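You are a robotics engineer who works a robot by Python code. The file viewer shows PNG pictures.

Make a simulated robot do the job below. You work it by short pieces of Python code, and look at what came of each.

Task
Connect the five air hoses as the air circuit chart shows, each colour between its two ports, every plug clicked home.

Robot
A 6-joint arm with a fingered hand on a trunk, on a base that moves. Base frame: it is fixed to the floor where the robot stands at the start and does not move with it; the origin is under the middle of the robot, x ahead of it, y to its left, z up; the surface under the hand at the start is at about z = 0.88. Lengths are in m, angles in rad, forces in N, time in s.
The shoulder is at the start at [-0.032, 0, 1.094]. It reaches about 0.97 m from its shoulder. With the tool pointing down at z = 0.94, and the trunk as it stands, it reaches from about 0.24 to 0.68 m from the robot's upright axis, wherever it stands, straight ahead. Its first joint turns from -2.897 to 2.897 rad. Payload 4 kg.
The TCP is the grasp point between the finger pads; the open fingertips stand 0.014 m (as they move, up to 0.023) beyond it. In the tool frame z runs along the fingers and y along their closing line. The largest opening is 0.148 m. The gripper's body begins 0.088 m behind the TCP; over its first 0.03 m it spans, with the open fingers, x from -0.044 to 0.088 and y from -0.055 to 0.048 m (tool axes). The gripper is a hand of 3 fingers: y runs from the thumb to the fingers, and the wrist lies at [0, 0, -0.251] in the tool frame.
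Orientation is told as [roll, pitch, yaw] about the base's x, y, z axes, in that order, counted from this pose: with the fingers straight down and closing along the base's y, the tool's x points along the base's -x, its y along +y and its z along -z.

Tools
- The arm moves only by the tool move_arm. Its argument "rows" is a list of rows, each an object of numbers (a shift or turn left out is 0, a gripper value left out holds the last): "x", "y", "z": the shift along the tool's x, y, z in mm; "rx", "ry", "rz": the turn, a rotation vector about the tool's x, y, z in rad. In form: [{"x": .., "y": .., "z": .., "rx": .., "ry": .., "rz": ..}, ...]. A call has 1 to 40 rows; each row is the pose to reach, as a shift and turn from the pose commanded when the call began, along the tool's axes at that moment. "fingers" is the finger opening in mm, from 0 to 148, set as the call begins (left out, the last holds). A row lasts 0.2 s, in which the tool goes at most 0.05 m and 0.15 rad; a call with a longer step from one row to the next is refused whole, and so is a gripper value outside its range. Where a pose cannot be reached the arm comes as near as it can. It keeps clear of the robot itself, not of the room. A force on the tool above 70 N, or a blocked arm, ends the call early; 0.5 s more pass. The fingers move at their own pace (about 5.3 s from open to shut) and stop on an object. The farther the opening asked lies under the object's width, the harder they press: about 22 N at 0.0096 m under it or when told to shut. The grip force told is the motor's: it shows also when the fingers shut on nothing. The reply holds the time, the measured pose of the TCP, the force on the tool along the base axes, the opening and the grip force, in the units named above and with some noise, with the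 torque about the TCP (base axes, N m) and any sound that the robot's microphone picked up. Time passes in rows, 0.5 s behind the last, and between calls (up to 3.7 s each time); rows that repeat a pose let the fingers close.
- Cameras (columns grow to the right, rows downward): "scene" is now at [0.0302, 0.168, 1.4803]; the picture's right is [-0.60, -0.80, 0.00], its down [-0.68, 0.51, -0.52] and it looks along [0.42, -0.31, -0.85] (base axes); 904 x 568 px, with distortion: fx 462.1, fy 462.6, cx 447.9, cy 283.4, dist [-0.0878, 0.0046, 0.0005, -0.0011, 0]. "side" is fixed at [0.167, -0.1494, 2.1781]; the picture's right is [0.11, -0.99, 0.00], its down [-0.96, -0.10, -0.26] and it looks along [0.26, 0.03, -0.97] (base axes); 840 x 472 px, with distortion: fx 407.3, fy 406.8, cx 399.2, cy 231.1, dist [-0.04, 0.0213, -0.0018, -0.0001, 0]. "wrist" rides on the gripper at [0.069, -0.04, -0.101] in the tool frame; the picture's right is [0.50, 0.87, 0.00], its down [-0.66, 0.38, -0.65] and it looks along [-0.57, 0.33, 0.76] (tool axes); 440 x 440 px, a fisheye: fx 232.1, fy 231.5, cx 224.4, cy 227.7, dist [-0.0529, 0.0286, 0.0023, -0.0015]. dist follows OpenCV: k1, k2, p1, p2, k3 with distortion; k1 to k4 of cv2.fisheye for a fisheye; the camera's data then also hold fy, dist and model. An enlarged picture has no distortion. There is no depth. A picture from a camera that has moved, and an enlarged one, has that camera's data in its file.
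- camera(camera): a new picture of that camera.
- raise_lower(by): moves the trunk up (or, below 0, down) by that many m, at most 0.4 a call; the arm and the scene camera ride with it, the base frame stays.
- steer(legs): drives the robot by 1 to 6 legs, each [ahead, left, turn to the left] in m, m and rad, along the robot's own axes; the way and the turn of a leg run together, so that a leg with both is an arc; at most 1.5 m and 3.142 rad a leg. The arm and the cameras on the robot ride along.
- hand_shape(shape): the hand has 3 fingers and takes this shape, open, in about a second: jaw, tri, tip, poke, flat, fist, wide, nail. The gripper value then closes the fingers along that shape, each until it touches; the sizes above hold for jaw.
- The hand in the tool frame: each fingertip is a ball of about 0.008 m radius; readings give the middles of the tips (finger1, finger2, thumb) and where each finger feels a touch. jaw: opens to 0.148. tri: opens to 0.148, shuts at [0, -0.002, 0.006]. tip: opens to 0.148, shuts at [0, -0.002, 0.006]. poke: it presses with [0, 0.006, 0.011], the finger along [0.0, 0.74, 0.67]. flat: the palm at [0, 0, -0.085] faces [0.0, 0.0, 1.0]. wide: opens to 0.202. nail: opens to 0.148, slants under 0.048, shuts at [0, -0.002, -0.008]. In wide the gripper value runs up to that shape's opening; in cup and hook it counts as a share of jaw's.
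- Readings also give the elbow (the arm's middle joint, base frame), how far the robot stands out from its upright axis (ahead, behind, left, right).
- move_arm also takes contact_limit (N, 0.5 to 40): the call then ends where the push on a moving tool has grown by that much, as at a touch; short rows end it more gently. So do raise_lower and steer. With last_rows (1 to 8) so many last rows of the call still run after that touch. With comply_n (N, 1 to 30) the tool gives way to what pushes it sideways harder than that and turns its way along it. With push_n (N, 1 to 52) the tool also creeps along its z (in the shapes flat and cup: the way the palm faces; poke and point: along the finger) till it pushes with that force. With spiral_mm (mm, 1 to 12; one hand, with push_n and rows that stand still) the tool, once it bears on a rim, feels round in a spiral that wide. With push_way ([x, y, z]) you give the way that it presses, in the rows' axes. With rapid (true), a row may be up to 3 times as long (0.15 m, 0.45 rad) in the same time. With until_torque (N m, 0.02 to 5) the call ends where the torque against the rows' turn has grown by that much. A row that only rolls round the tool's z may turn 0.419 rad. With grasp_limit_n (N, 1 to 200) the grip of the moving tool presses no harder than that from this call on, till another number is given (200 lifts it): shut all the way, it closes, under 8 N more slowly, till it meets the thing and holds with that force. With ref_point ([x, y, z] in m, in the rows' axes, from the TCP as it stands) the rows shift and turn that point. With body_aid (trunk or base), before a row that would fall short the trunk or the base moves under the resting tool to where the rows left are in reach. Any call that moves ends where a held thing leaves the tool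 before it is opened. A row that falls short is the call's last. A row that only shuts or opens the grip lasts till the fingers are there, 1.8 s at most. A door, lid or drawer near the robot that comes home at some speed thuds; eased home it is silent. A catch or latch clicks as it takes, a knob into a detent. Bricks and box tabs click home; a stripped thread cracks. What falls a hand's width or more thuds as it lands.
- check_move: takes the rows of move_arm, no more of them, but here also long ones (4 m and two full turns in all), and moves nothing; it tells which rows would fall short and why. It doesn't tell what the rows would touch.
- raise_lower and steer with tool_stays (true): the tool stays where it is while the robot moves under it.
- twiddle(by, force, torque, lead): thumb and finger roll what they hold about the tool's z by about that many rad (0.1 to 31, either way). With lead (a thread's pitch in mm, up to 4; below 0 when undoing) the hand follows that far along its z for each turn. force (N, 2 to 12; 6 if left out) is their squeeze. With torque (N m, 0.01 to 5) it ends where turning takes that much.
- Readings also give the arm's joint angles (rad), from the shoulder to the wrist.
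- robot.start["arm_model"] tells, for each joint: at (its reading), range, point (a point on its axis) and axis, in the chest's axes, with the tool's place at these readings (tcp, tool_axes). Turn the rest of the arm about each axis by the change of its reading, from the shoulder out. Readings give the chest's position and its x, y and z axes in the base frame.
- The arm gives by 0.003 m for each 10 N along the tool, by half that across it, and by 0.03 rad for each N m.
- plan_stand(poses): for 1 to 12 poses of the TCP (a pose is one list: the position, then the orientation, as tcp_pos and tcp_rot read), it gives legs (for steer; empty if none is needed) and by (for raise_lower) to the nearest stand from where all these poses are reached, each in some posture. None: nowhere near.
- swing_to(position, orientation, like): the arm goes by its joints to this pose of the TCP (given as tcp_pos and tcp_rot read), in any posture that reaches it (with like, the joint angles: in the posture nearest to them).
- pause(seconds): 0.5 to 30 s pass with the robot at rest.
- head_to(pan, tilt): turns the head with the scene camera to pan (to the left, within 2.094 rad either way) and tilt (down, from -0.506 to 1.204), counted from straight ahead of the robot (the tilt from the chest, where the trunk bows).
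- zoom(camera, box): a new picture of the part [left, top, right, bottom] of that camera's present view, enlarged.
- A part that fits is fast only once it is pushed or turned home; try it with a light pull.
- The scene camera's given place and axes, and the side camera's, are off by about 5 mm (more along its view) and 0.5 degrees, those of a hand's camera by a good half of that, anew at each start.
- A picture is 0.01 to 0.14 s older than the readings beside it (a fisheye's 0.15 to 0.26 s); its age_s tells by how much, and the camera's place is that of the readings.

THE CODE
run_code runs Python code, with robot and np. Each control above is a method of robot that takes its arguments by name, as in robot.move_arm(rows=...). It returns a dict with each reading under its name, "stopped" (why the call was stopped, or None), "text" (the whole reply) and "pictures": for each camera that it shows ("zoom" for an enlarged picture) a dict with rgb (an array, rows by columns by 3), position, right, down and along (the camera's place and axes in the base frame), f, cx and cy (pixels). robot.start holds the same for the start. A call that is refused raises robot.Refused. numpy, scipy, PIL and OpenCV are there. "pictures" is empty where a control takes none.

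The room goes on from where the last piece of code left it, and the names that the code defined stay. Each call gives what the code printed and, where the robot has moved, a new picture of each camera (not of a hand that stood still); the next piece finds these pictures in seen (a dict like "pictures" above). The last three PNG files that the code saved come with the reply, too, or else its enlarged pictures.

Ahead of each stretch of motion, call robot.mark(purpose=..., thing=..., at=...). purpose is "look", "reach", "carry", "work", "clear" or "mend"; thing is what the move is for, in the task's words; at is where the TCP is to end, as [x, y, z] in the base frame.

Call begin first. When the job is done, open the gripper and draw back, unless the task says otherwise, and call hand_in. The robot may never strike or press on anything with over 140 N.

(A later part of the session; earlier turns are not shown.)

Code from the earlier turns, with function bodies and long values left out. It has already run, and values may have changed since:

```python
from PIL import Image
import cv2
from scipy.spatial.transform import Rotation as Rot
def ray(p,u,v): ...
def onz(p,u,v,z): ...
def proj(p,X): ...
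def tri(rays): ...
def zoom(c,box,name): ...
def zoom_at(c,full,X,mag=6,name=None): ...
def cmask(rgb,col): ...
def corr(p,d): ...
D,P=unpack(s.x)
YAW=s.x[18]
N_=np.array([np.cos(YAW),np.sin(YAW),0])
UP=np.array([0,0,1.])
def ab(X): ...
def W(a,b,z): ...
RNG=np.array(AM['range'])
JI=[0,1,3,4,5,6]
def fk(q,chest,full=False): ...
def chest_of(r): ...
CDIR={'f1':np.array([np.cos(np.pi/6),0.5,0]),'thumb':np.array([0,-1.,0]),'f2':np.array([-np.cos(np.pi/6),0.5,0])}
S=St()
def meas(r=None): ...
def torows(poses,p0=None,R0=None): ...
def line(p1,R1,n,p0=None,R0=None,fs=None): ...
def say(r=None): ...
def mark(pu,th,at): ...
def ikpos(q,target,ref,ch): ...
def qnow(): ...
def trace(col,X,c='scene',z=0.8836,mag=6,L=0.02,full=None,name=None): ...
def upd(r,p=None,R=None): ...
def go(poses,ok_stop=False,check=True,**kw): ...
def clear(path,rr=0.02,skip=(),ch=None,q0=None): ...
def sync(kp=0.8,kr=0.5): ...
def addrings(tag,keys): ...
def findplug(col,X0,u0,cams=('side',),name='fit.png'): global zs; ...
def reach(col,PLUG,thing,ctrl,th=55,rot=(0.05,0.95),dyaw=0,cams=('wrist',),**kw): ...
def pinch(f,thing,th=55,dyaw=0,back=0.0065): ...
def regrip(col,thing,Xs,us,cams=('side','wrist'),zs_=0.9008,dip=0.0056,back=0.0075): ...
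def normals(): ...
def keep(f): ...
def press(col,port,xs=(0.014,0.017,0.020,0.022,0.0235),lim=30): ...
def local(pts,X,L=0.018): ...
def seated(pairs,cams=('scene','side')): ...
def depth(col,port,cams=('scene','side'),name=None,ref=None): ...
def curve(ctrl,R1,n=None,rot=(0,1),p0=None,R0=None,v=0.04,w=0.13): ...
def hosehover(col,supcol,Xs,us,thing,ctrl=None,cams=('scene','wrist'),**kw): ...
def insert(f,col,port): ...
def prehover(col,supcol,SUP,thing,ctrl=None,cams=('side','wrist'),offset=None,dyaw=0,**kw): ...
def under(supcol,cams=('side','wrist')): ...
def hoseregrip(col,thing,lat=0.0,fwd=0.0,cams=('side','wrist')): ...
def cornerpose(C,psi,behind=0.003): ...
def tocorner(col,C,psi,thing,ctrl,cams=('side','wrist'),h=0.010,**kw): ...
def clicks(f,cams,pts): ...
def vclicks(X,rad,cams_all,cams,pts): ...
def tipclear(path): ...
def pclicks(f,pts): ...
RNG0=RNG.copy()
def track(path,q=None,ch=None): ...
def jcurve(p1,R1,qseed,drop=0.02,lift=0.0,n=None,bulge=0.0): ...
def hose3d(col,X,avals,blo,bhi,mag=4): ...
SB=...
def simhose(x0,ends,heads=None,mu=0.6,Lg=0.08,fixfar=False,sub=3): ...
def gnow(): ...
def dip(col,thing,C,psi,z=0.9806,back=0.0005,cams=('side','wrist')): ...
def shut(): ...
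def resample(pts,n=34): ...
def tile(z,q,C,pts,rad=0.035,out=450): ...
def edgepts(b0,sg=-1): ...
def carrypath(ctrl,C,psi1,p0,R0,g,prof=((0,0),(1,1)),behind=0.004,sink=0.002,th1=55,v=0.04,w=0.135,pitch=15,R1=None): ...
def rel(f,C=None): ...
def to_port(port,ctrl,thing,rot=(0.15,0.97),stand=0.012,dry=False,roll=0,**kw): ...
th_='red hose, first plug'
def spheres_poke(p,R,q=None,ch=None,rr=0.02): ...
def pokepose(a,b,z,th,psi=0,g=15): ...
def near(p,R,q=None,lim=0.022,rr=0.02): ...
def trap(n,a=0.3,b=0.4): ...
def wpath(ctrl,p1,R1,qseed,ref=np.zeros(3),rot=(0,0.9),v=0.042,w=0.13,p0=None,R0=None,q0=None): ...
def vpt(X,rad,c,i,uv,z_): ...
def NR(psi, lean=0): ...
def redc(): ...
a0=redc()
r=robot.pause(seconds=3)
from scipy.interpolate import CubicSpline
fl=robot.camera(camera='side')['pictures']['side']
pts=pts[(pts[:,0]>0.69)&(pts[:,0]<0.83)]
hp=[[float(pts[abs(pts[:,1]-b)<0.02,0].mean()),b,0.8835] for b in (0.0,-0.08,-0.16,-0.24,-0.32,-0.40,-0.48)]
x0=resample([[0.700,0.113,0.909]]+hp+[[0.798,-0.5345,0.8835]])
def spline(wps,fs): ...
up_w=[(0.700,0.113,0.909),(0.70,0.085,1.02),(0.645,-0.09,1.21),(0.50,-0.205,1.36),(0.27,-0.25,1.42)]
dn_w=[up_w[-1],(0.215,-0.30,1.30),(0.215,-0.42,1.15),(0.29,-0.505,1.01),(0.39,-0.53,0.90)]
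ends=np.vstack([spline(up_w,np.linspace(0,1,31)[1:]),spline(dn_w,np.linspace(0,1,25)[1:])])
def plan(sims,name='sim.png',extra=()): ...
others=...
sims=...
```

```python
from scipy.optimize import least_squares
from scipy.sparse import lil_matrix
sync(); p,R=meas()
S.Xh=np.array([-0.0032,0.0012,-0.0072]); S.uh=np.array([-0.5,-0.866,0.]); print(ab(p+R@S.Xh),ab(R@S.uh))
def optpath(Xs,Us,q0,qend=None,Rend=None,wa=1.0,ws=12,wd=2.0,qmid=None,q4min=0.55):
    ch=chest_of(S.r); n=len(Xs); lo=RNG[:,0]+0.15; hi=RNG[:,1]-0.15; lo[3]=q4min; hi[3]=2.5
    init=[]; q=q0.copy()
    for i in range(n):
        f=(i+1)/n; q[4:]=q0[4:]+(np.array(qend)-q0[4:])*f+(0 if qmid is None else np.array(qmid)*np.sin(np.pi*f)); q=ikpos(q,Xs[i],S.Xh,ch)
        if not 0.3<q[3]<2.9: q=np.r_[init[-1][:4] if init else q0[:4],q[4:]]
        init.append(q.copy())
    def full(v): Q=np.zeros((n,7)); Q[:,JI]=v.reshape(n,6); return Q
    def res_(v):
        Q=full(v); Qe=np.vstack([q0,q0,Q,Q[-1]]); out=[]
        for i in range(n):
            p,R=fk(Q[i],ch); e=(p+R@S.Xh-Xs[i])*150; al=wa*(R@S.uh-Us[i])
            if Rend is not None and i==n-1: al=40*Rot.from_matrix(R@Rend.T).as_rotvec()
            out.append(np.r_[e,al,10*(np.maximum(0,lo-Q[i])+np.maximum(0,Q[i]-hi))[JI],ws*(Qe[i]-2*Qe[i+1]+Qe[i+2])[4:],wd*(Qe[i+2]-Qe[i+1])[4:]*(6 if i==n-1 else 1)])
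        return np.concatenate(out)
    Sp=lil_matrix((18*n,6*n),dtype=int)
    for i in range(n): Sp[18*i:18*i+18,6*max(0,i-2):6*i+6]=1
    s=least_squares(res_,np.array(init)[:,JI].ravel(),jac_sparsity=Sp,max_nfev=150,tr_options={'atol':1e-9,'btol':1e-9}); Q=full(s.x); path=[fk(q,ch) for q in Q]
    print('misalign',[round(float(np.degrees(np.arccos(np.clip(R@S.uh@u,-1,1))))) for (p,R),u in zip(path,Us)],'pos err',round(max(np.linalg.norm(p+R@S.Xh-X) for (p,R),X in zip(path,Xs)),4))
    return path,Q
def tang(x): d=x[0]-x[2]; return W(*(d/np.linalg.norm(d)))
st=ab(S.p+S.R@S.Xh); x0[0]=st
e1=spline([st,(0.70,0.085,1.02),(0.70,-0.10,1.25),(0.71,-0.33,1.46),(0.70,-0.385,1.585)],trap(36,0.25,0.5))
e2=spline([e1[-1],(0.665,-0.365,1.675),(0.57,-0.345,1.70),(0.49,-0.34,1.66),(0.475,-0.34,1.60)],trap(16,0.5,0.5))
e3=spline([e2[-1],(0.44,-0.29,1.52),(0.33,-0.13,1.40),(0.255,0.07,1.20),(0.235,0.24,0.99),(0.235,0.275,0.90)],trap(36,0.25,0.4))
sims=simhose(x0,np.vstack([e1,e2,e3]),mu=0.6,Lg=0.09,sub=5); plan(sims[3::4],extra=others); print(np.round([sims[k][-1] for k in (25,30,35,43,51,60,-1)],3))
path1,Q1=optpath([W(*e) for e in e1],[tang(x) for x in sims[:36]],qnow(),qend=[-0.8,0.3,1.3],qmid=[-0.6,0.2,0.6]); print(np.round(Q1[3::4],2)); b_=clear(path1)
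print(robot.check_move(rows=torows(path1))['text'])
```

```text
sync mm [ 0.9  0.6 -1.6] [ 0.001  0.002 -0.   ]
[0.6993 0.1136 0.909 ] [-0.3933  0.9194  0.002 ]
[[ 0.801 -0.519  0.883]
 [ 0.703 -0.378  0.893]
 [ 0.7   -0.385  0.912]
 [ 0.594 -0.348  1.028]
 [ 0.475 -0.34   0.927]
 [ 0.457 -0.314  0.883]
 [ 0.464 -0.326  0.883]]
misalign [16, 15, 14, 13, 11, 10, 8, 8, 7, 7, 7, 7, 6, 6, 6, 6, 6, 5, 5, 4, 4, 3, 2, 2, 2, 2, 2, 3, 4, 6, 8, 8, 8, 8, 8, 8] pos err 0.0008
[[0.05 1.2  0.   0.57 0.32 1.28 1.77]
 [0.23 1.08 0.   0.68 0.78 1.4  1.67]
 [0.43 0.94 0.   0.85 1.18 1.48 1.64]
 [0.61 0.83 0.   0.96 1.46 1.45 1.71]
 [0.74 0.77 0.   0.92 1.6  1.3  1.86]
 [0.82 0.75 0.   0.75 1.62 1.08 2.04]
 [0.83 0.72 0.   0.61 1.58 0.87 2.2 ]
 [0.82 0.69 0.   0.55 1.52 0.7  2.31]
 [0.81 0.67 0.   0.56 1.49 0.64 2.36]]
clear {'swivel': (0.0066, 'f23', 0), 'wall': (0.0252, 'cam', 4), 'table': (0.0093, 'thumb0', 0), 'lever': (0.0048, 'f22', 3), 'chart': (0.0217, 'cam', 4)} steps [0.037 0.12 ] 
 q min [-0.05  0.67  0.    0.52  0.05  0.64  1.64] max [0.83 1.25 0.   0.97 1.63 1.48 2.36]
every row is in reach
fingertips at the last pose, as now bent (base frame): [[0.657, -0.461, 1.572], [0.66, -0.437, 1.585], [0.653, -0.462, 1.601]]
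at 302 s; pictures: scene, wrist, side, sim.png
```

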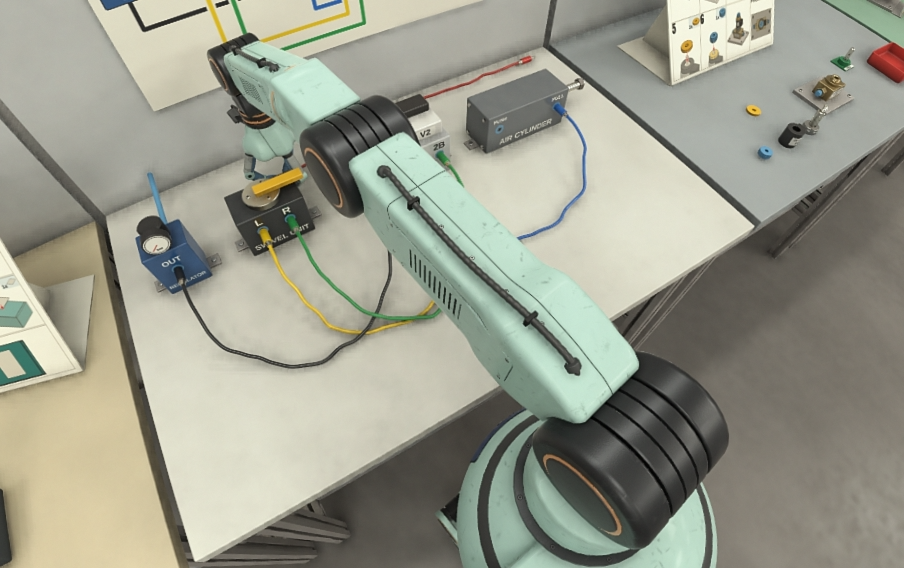

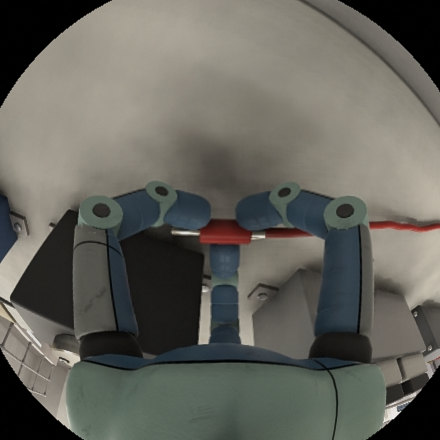

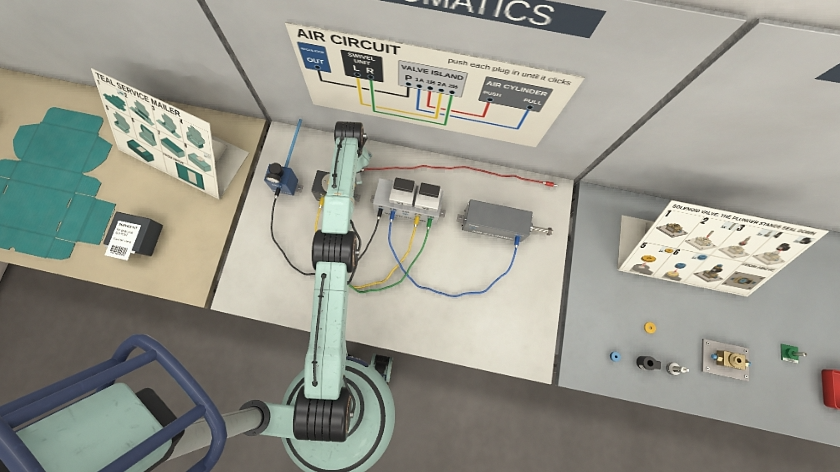

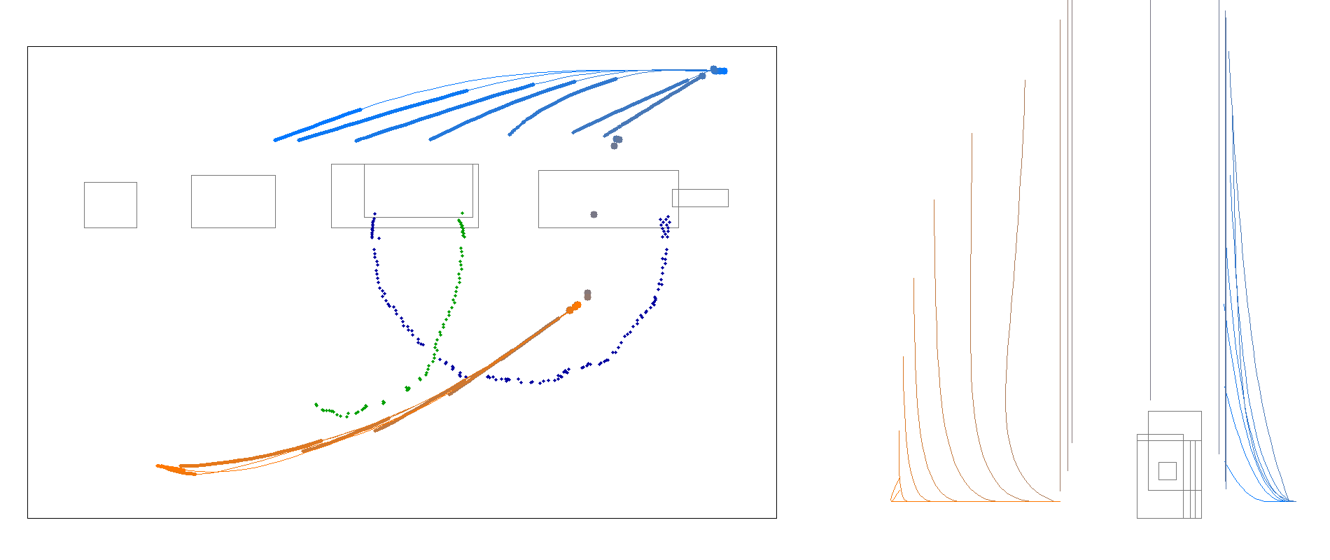

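```python
e1=spline([st,(0.708,0.097,1.0),(0.705,0.07,1.2),(0.705,0.0,1.42),(0.725,-0.15,1.515),(0.735,-0.25,1.55),(0.735,-0.265,1.595)],trap(36,0.25,0.45))
for Lg,mu in ((0.11,0.4),(0.08,0.9),(0.09,0.6)):
    sims=simhose(x0,e1,mu=mu,Lg=Lg,sub=5); print(Lg,mu); print(np.round([np.r_[sims[k][0],sims[k][-1]] for k in (18,21,24,26,28,30,32,35)],3))
path1,Q1=optpath([W(*e) for e in e1],[tang(x) for x in sims],qnow(),qend=[1.2,0.7,2.3],qmid=[0.8,0.4,-0.3]); print(np.round(Q1[3::4],2)); b_=clear(path1)
print(robot.check_move(rows=torows(path1))['text'])
```

```text
0.11 0.4
[[ 0.705  0.002  1.418  0.772 -0.31   0.883]
 [ 0.715 -0.074  1.486  0.77  -0.3    0.883]
 [ 0.726 -0.162  1.517  0.77  -0.298  0.883]
 [ 0.732 -0.213  1.527  0.77  -0.298  0.883]
 [ 0.735 -0.248  1.547  0.77  -0.298  0.883]
 [ 0.735 -0.26   1.573  0.736 -0.26   0.9  ]
 [ 0.735 -0.264  1.589  0.735 -0.264  0.916]
 [ 0.735 -0.265  1.595  0.735 -0.265  0.922]]
0.08 0.9
[[ 0.705  0.002  1.418  0.773 -0.336  0.883]
 [ 0.715 -0.074  1.486  0.769 -0.318  0.883]
 [ 0.726 -0.162  1.517  0.769 -0.316  0.883]
 [ 0.732 -0.213  1.527  0.769 -0.315  0.883]
 [ 0.735 -0.248  1.547  0.769 -0.315  0.883]
 [ 0.735 -0.26   1.573  0.736 -0.26   0.9  ]
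 [ 0.735 -0.264  1.589  0.735 -0.264  0.916]
 [ 0.735 -0.265  1.595  0.735 -0.265  0.922]]
0.09 0.6
[[ 0.705  0.002  1.418  0.772 -0.32   0.883]
 [ 0.715 -0.074  1.486  0.77  -0.307  0.883]
 [ 0.726 -0.162  1.517  0.769 -0.305  0.883]
 [ 0.732 -0.213  1.527  0.769 -0.305  0.883]
 [ 0.735 -0.248  1.547  0.769 -0.305  0.883]
 [ 0.735 -0.26   1.573  0.736 -0.26   0.9  ]
 [ 0.735 -0.264  1.589  0.735 -0.264  0.916]
 [ 0.735 -0.265  1.595  0.735 -0.265  0.922]]
misalign [17, 16, 15, 14, 13, 10, 9, 8, 8, 7, 7, 6, 6, 5, 5, 4, 4, 3, 3, 2, 2, 1, 1, 1, 1, 2, 2, 2, 2, 4, 5, 6, 7, 7, 7, 7] pos err 0.0008
[[0.04 1.2  0.   0.58 0.31 1.26 1.8 ]
 [0.19 1.06 0.   0.7  0.74 1.32 1.74]
 [0.3  0.85 0.   0.9  1.1  1.35 1.74]
 [0.37 0.65 0.   1.03 1.34 1.31 1.83]
 [0.46 0.53 0.   1.   1.47 1.19 1.97]
 [0.59 0.54 0.   0.86 1.51 1.03 2.14]
 [0.67 0.61 0.   0.72 1.5  0.88 2.28]
 [0.68 0.65 0.   0.57 1.46 0.76 2.38]
 [0.67 0.64 0.   0.56 1.44 0.71 2.42]]
clear {'swivel': (0.0065, 'f23', 0), 'wall': (0.0211, 'cam', 5), 'table': (0.0092, 'thumb0', 0), 'lever': (0.0052, 'f22', 3), 'chart': (0.0176, 'cam', 5)} steps [0.035 0.115] 
 q min [-0.05  0.52  0.    0.52  0.04  0.71  1.73] max [0.69 1.25 0.   1.04 1.51 1.35 2.42]
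every row is in reach
fingertips at the last pose, as now bent (base frame): [[0.707, -0.345, 1.581], [0.704, -0.321, 1.595], [0.703, -0.347, 1.61]]
at 302 s; pictures: scene, wrist, side
```

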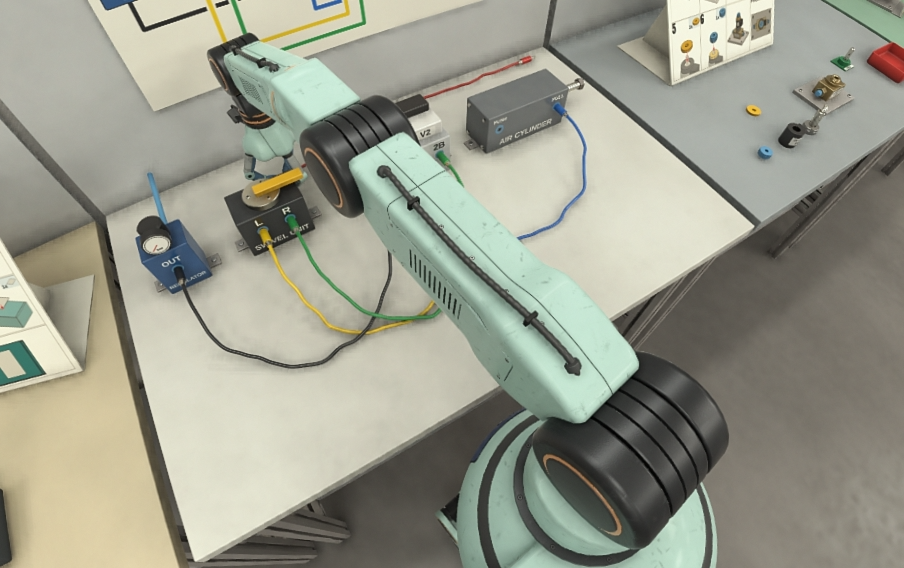

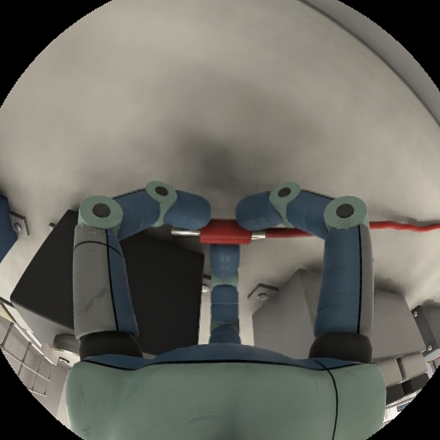

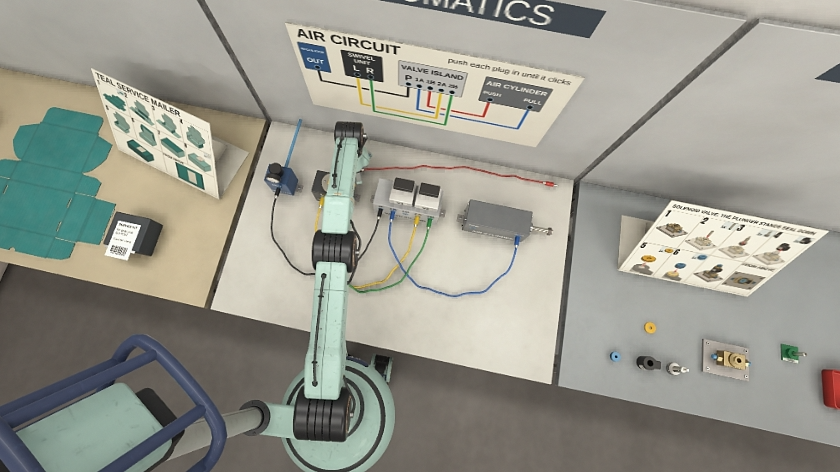

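```python
mark('carry','red hose',W(0.235,0.275,0.882))
r=go(path1); say(); print(redc())
zoom('side',[400,60,700,229],'s')
```

```text
t: 309.0
tcp_pos: [0.7135, -0.3381, 1.5946]
tcp_rot: [-1.706, -0.503, 1.68]
contact_force: [1.2, -0.9, -0.2]
wrist_torque: [0.01, 0.0, 0.0]
width: 0.0189
gripper_force: 6.5
fingertips: [[0.0129, 0.0088, -0.0091], [-0.0154, 0.0083, -0.0086], [0.0006, -0.018, -0.0081]]
touch: [[0.0074, 0.0103, -0.0083], [-0.0103, 0.0053, -0.0087], [-0.0023, -0.0128, -0.0077]]
joint angles: [0.67, 0.646, 0.0, 0.545, 1.429, 0.709, 2.428]
tips ab [[0.7371, -0.2738, 1.5797], [0.7325, -0.2497, 1.5938], [0.735, -0.2764, 1.609]]
(201.25, 133.47)
at 309 s; pictures: scene, wrist, side, s.png
```

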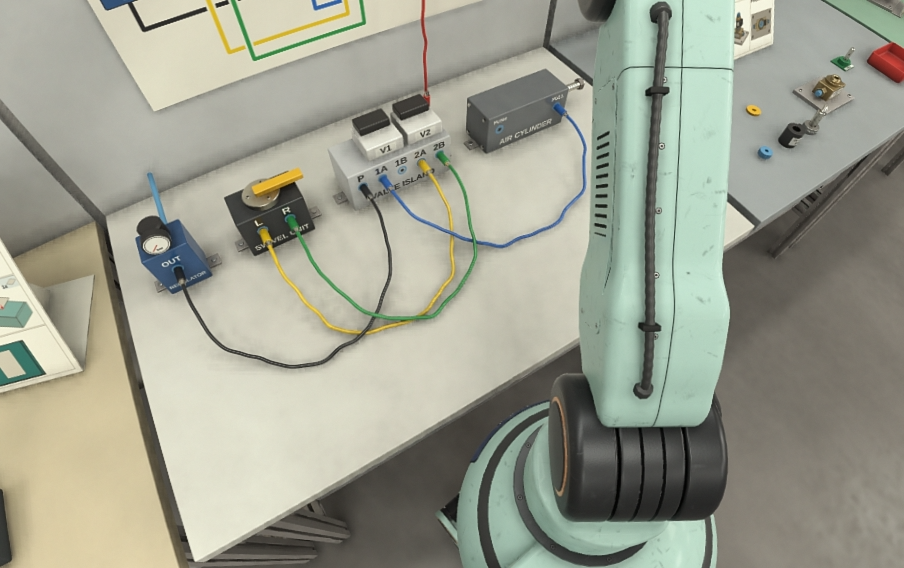

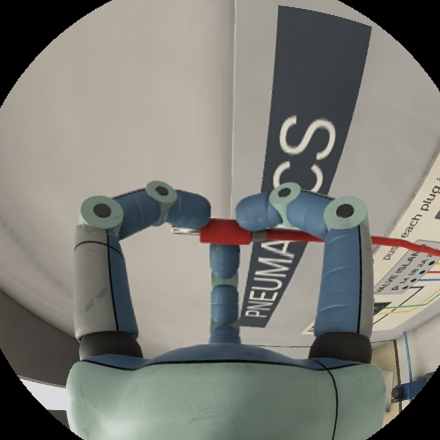

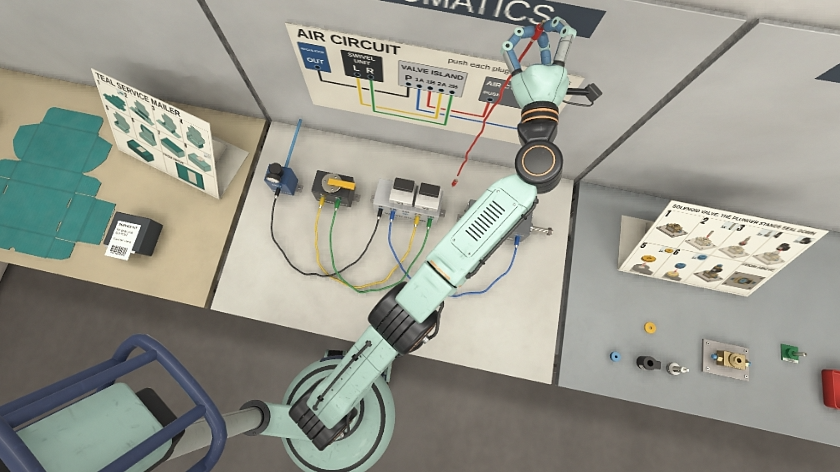

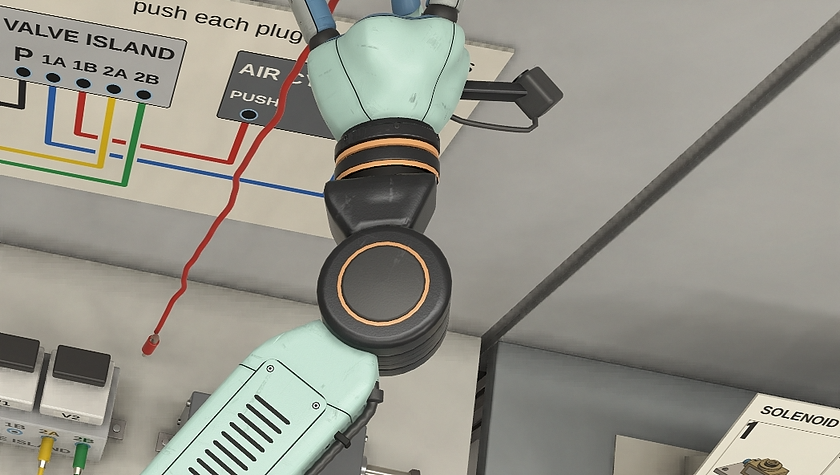

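```python
def farplug():
    out=[]
    for c in ('scene','side'):
        fl=robot.camera(camera=c)['pictures'][c]; p,R=meas(); X=p+R@S.Xh-0.662*UP; z=zoom_at(c,fl,X,3); q=corr(z,D[c]); m=cmask(z['rgb'],'red'); dt=cv2.distanceTransform(m,cv2.DIST_L2,5)
        u0,v0=proj(q,X); vv,uu=np.mgrid[:m.shape[0],:m.shape[1]]; dt=cv2.GaussianBlur(dt,(0,0),3)*(np.hypot(uu-u0,vv-v0)<0.13*q['f']/np.linalg.norm(X-q['position'])); v,u=np.unravel_index(dt.argmax(),dt.shape); out.append(ray(q,u,v)); print(c,round(float(dt.max()),1),ab(onz(q,u,v,X[2])))
    X,e=tri(out); print('far plug',ab(X),e[0]); return X
farplug(); sync()
st=ab(S.p+S.R@S.Xh)
e2=spline([st,(0.705,-0.30,1.675),(0.61,-0.335,1.705),(0.51,-0.345,1.67),(0.48,-0.345,1.60)],trap(21,0.45,0.45))
e3=spline([e2[-1],(0.45,-0.305,1.53),(0.335,-0.13,1.41),(0.26,0.07,1.215),(0.24,0.235,1.02),(0.238,0.278,0.905)],trap(36,0.3,0.4))
xh=np.array([st-[0,0,s] for s in np.linspace(0,0.662,34)])
sims=simhose(xh,np.vstack([e2,e3]),mu=0.6,Lg=0.1,sub=5); plan(sims[20::3],extra=others); print(np.round(sims[-1][[-1,-5,-10,-17,5,0]],3))
path2,Q2=optpath([W(*e) for e in e2],[UP]*len(e2),qnow(),qend=[1.1,1.3,2.0]); print(np.round(Q2[2::3],2)); b_=clear(path2)
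Rend=NR(YAW+np.radians(93),0)
path3,Q3=optpath([W(*e) for e in e3],[tang(x) for x in sims[21:]],Q2[-1],qend=[0,0.5,1.3],Rend=Rend,qmid=[0.6,0.6,0]); print(np.round(Q3[2::3],2))
RNG[3,1]=3.0; b_=clear(path3,q0=Q2[-1]); RNG[:]=RNG0
```

```text
scene 6.7 [ 0.7489 -0.2933  0.9323]
side 3.1 [ 0.7172 -0.2773  0.9323]
far plug [ 0.7053 -0.2706  0.9658] 0.0036147811687771434
sync mm [ 0.8  1.5 -0.7] [ 0.001  0.003 -0.006]
[[ 0.465 -0.329  0.883]
 [ 0.422 -0.261  0.883]
 [ 0.37  -0.176  0.883]
 [ 0.309 -0.05   0.883]
 [ 0.246  0.181  0.884]
 [ 0.238  0.278  0.905]]
misalign [7, 7, 7, 9, 10, 12, 14, 15, 14, 13, 11, 10, 8, 6, 4, 2, 1, 1, 2, 2, 2] pos err 0.0004
[[ 0.66  0.6   0.    0.61  1.42  0.62  2.43]
 [ 0.65  0.58  0.    0.55  1.38  0.49  2.46]
 [ 0.71  0.44  0.    0.68  1.33  0.4   2.49]
 [ 0.81  0.18  0.    1.03  1.29  0.36  2.51]
 [ 0.88 -0.03  0.    1.35  1.26  0.34  2.51]
 [ 0.89 -0.09  0.    1.5   1.24  0.33  2.51]
 [ 0.89 -0.11  0.    1.54  1.23  0.32  2.51]]
clear {} steps [0.031 0.058] 
 q min [ 0.65 -0.11  0.    0.54  1.23  0.32  2.42] max [0.89 0.63 0.   1.54 1.44 0.69 2.51]
misalign [2, 3, 4, 5, 7, 6, 6, 6, 7, 8, 8, 9, 10, 10, 11, 11, 11, 11, 12, 13, 15, 16, 16, 16, 18, 21, 26, 32, 39, 44, 43, 34, 26, 20, 17, 16] pos err 0.0015
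[[ 0.94 -0.11  0.    1.55  1.32  0.47  2.42]
 [ 1.04 -0.13  0.    1.67  1.45  0.75  2.26]
 [ 1.15 -0.22  0.    1.92  1.54  1.08  2.03]
 [ 1.24 -0.34  0.    2.19  1.54  1.4   1.77]
 [ 1.24 -0.4   0.    2.4   1.42  1.63  1.5 ]
 [ 1.02 -0.24  0.    2.51  1.21  1.71  1.27]
 [ 0.59  0.08  0.    2.43  1.02  1.63  1.17]
 [ 0.11  0.31  0.    2.25  0.85  1.43  1.28]
 [-0.24  0.43  0.    2.12  0.67  1.14  1.61]
 [-0.49  0.49  0.    2.12  0.43  0.8   2.1 ]
 [-0.66  0.5   0.    2.2   0.13  0.49  2.62]
 [-0.72  0.49  0.    2.26 -0.08  0.33  2.93]]
clear {'table': (0.004, 'thumb0', 35)} steps [0.272 0.633] 
 q min [-0.72 -0.4   0.    1.53 -0.08  0.33  1.17] max [1.26 0.5  0.   2.51 1.56 1.71 2.93]
at 313 s; pictures: sim.png
```

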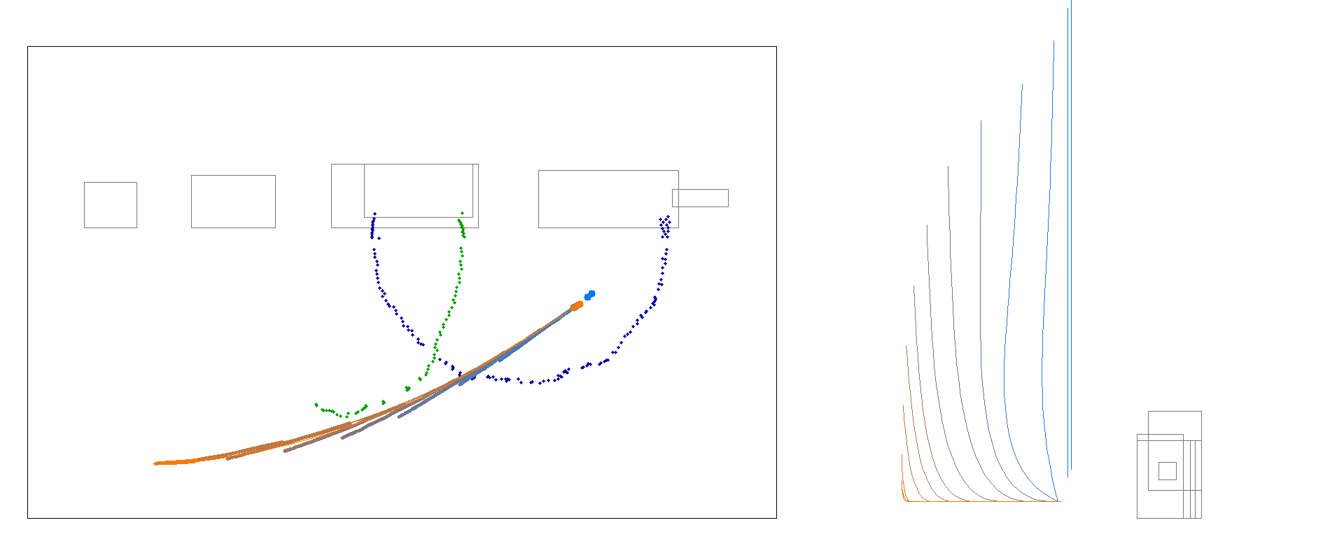

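```python
r=go(path2); say(); print(redc()); sync(); Xf=farplug()
```

```text
t: 321.3
tcp_pos: [0.4458, -0.3972, 1.6018]
tcp_rot: [-1.526, -0.525, 0.961]
contact_force: [0.1, -0.2, -0.3]
wrist_torque: [0.01, -0.04, -0.01]
width: 0.0193
gripper_force: 6.2
fingertips: [[0.0129, 0.0088, -0.0091], [-0.0154, 0.0083, -0.0086], [-0.0006, -0.0171, -0.0098]]
touch: [[0.0069, 0.0104, -0.0075], [-0.0104, 0.0068, -0.0095], [-0.0037, -0.0129, -0.008]]
joint angles: [0.887, -0.11, 0.0, 1.529, 1.197, 0.323, 2.541]
tips ab [[0.4712, -0.3526, 1.5881], [0.4835, -0.3317, 1.6027], [0.471, -0.3539, 1.6173]]
(203.36, 134.02)
sync mm [-1.9  0.2  2.6] [-0.001  0.004 -0.004]
scene 7.6 [ 0.4989 -0.3279  0.9406]
side 0.9 [ 0.5365 -0.3729  0.9406]
far plug [ 0.5575 -0.3867  0.8684] 0.0005050259556590166
at 322 s; pictures: scene, wrist, side, 1122_zoom.png, 1124_zoom.png, 1126_zoom.png
```

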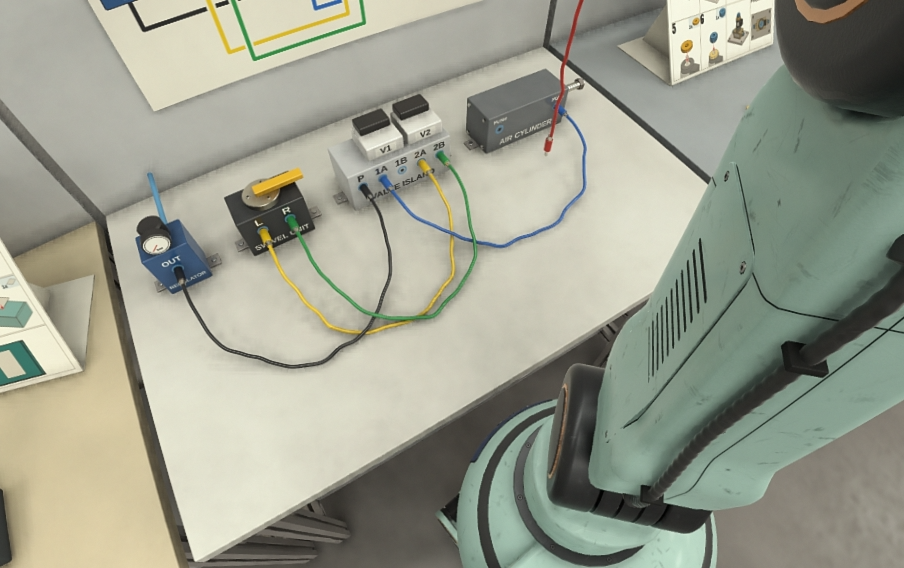

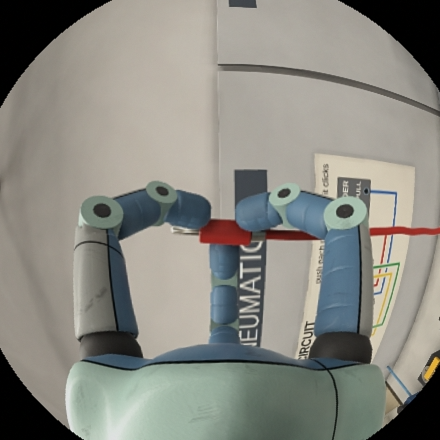

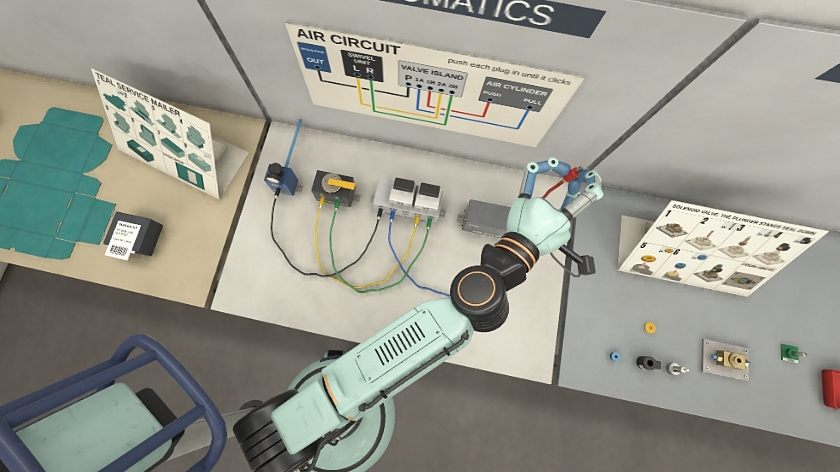

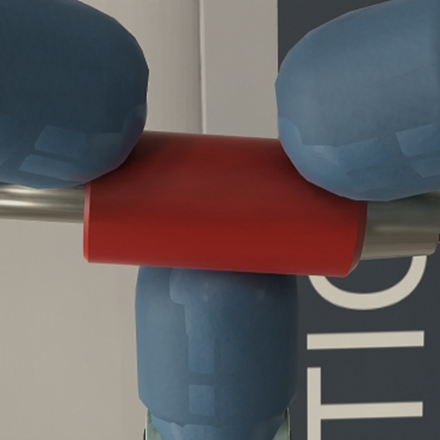

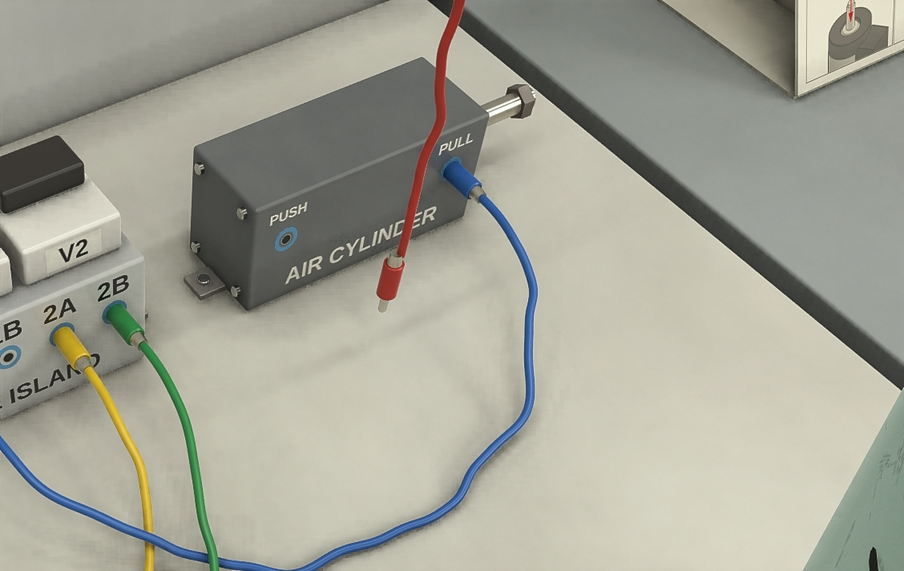

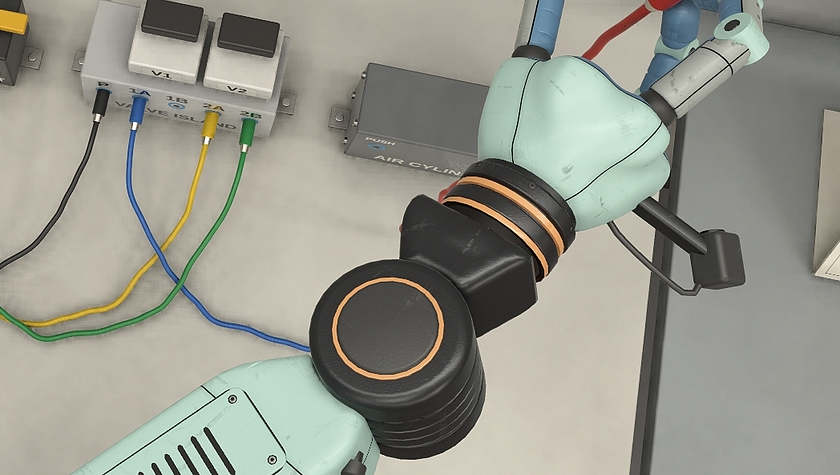

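```python
st=ab(S.p+S.R@S.Xh); xh=np.array([st-[0,0,s] for s in np.linspace(0,0.662,34)])
e3=spline([st,(0.452,-0.305,1.535),(0.335,-0.12,1.425),(0.255,0.09,1.24),(0.238,0.245,1.04),(0.238,0.292,0.93),(0.238,0.294,0.889)],trap(40,0.28,0.45))
for Lg,mu in ((0.08,0.9),(0.12,0.4),(0.1,0.6)):
    sims=simhose(xh,e3,mu=mu,Lg=Lg,sub=5); print(np.round(sims[-1][[-1,-5,-17,5,0]],3).tolist())
plan(sims[3::3],extra=others)
Rend=NR(YAW+np.radians(98),0)
path3,Q3=optpath([W(*e) for e in e3],[tang(x) for x in sims],qnow(),qend=[0,0.4,2.7],Rend=Rend,qmid=[0.8,1.2,-1.0],wa=1.3); print(np.round(Q3[3::4],2))
path3[-1]=(W(*e3[-1])-Rend@S.Xh,Rend); b_=clear(path3); print(ab(path3[-1][0]))
print(robot.check_move(rows=torows(path3))['text'])
```

```text
[[0.461, -0.319, 0.883], [0.42, -0.251, 0.883], [0.317, -0.035, 0.883], [0.256, 0.196, 0.883], [0.238, 0.294, 0.889]]
[[0.461, -0.323, 0.883], [0.423, -0.253, 0.883], [0.32, -0.035, 0.883], [0.254, 0.195, 0.883], [0.238, 0.294, 0.889]]
[[0.461, -0.322, 0.883], [0.422, -0.252, 0.883], [0.318, -0.035, 0.883], [0.254, 0.196, 0.883], [0.238, 0.294, 0.889]]
misalign [3, 3, 4, 5, 6, 7, 5, 5, 5, 5, 5, 5, 5, 6, 6, 7, 7, 7, 6, 6, 6, 7, 6, 6, 5, 5, 5, 7, 9, 11, 15, 19, 23, 25, 20, 14, 10, 7, 5, 5] pos err 0.0011
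[[ 0.97 -0.11  0.    1.57  1.35  0.54  2.39]
 [ 1.1  -0.17  0.    1.81  1.55  0.95  2.13]
 [ 1.22 -0.33  0.    2.16  1.62  1.38  1.81]
 [ 1.22 -0.43  0.    2.43  1.47  1.68  1.46]
 [ 0.84 -0.23  0.    2.5   1.18  1.72  1.16]
 [ 0.25  0.19  0.    2.32  0.94  1.55  1.09]
 [-0.17  0.46  0.    2.12  0.79  1.29  1.33]
 [-0.46  0.56  0.    2.04  0.57  0.93  1.86]
 [-0.67  0.57  0.    2.12  0.19  0.53  2.5 ]
 [-0.75  0.55  0.    2.22 -0.11  0.32  2.9 ]]
clear {'table': (-0.008, 'thumb0', 37)} steps [0.04  0.196] 
 q min [-0.76 -0.43  0.    1.53 -0.18  0.32  1.08] max [1.25 0.57 0.   2.51 1.62 1.73 2.99]
[0.2414 0.2939 0.8818]
would fall short: row 11, 12, 13, 14, 15, 16, 17, 18, 19, 20, 21, 22 (row 11: the arm would meet the robot's body; short by 0.037 m and 0.087 rad; another posture of the arm reaches the last pose; with body_aid the robot looks for a place from which the rows are in reach)
fingertips at the last pose, as now bent (base frame): [[0.278, 0.257, 0.891], [0.253, 0.27, 0.891], [0.278, 0.285, 0.891]]
at 326 s; pictures: scene, wrist, side, sim.png
```

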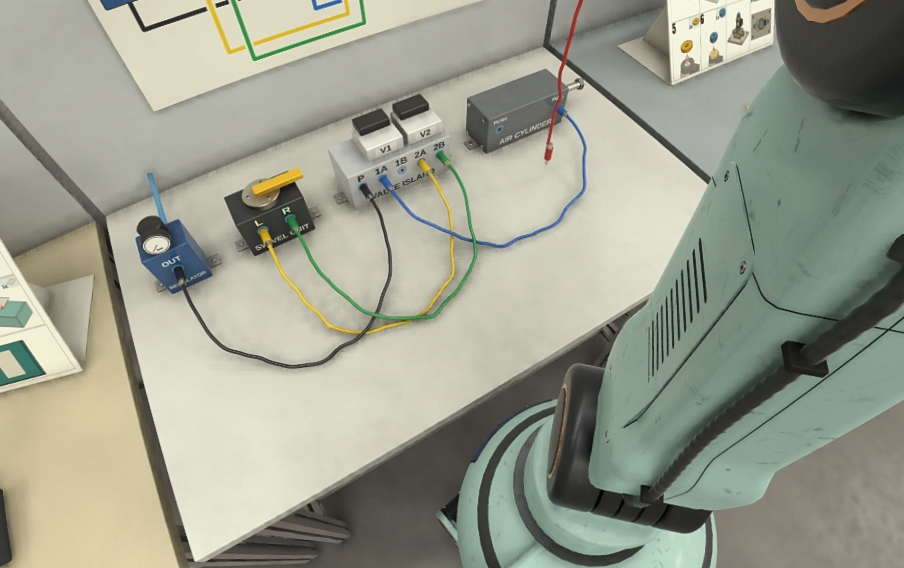

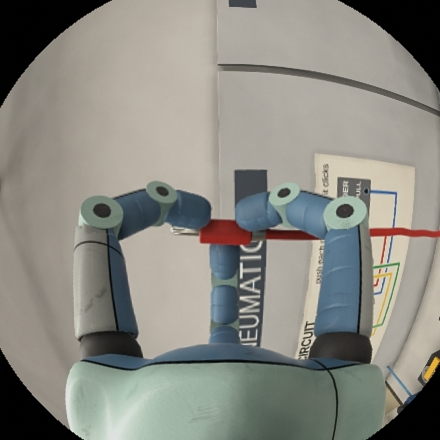

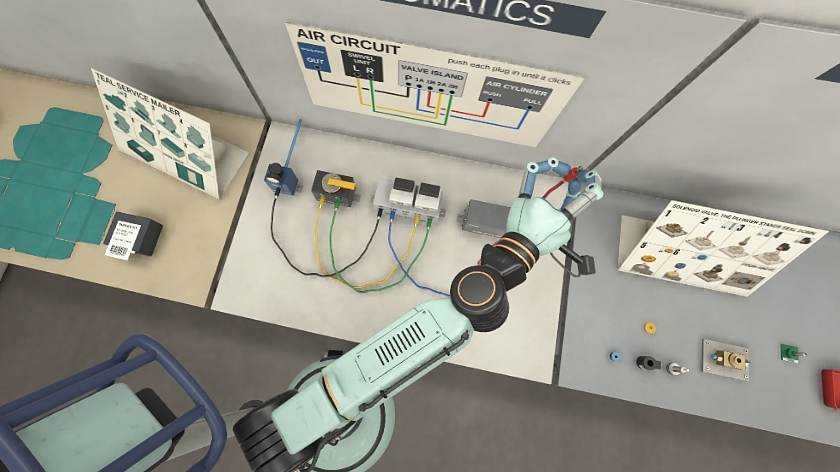

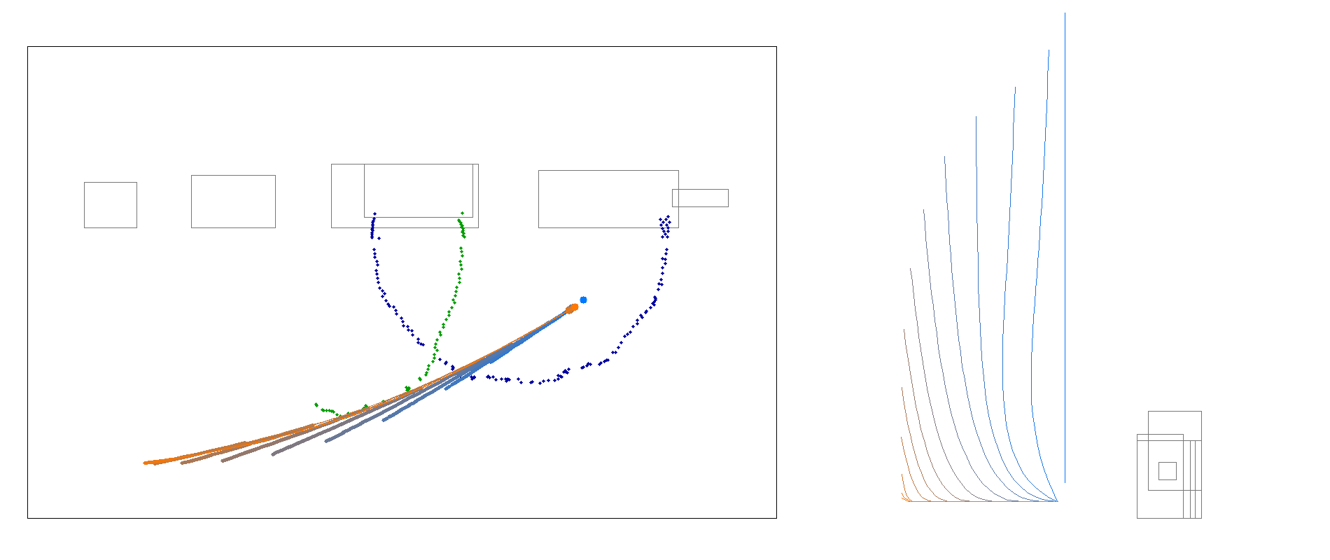

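```python
def spheres_nail(p,R,q=None,ch=None,rr=0.02):
    out=[]
    for nm,c in CDIR.items():
        out+=[(nm+str(i),p+R@(c*a+UP*z),r_) for i,(a,z,r_) in enumerate([(0.018,-0.0087,0.008),(0.039,-0.012,0.0095),(0.058,-0.042,0.012),(0.039,-0.087,0.013)])]
    return out+[s for s in spheres_poke(p,R,q,ch) if s[0] in('palm','neck','wrist','fore','cam')]
spheres=spheres_nail
def retime(Q,q0,v=0.043,w=0.135,a=0.22,b=0.3):
    ch=chest_of(S.r); Qa=np.vstack([q0,Q]); cs=CubicSpline(np.arange(len(Qa)),Qa); tt=np.linspace(0,len(Q),400); ps=[fk(q,ch) for q in cs(tt)]
    ds=[((np.linalg.norm(x[0]-y[0])/v)**4+(Rot.from_matrix(x[1].T@y[1]).magnitude()/w)**4)**0.25 for x,y in zip(ps[:-1],ps[1:])]; s=np.r_[0,np.cumsum(ds)]
    for n in range(8,80):
        f=trap(n,a,b)
        if np.diff(np.r_[0,f]).max()*s[-1]<1.03: break
    return [fk(cs(np.interp(x*s[-1],s,tt)),ch) for x in f]
e3=spline([st,(0.452,-0.305,1.535),(0.345,-0.12,1.425),(0.265,0.09,1.24),(0.24,0.245,1.04),(0.236,0.292,0.93),(0.236,0.294,0.889)],trap(30,0.1,0.4))
sims=simhose(xh,e3,mu=0.6,Lg=0.1,sub=6)
Rend=NR(YAW+np.radians(103),0)
RNG[1,0]=-0.26; RNG[0,1]=1.1; RNG[6,1]=2.98
try: path3,Q3=optpath([W(*e) for e in e3],[tang(x) for x in sims],qnow(),qend=[0,0.4,2.7],Rend=Rend,qmid=[0.5,1.2,-0.8],wa=1.0,ws=8,wd=2)
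finally: RNG[:]=RNG0
print(np.round(Q3[2::3],2))
path3=retime(Q3,qnow()); path3[-1]=(W(*e3[-1])-Rend@S.Xh,Rend); print(len(path3)); b_=clear(path3); print(np.round([ab(p) for p,R in path3[-6:]],4))
print(robot.check_move(rows=torows(path3[:40]))['text'])
```

```text
misalign [6, 13, 23, 33, 43, 49, 52, 50, 44, 36, 28, 21, 16, 13, 12, 12, 12, 13, 14, 16, 19, 22, 24, 28, 30, 26, 16, 10, 7, 6] pos err 0.0007
[[ 0.98 -0.13  0.    1.52  0.94  0.73  2.5 ]
 [ 0.98 -0.13  0.    1.45  0.72  1.35  2.3 ]
 [ 0.96 -0.11  0.    1.6   0.83  1.78  1.92]
 [ 0.85 -0.12  0.    2.02  0.97  1.87  1.52]
 [ 0.56  0.    0.    2.26  0.96  1.76  1.27]
 [ 0.15  0.22  0.    2.22  0.85  1.53  1.28]
 [-0.24  0.4   0.    2.1   0.68  1.21  1.57]
 [-0.54  0.5   0.    2.07  0.42  0.82  2.07]
 [-0.72  0.55  0.    2.16  0.07  0.47  2.59]
 [-0.76  0.55  0.    2.22 -0.14  0.32  2.85]]
46
clear {'table': (0.0019, 'f10', 44)} steps [0.04  0.133] 
 q min [-0.77 -0.14  0.    1.45 -0.18  0.31  1.24] max [0.99 0.55 0.   2.27 1.21 1.88 2.91]
[[0.2385 0.2941 0.8932]
 [0.2389 0.2942 0.8874]
 [0.2391 0.2942 0.8839]
 [0.2393 0.2942 0.8823]
 [0.2396 0.2942 0.8819]
 [0.2394 0.2942 0.8818]]
every row is in reach
fingertips at the last pose, as now bent (base frame): [[0.277, 0.258, 0.909], [0.251, 0.268, 0.914], [0.274, 0.286, 0.91]]
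at 329 s; pictures: scene, wrist, side
```

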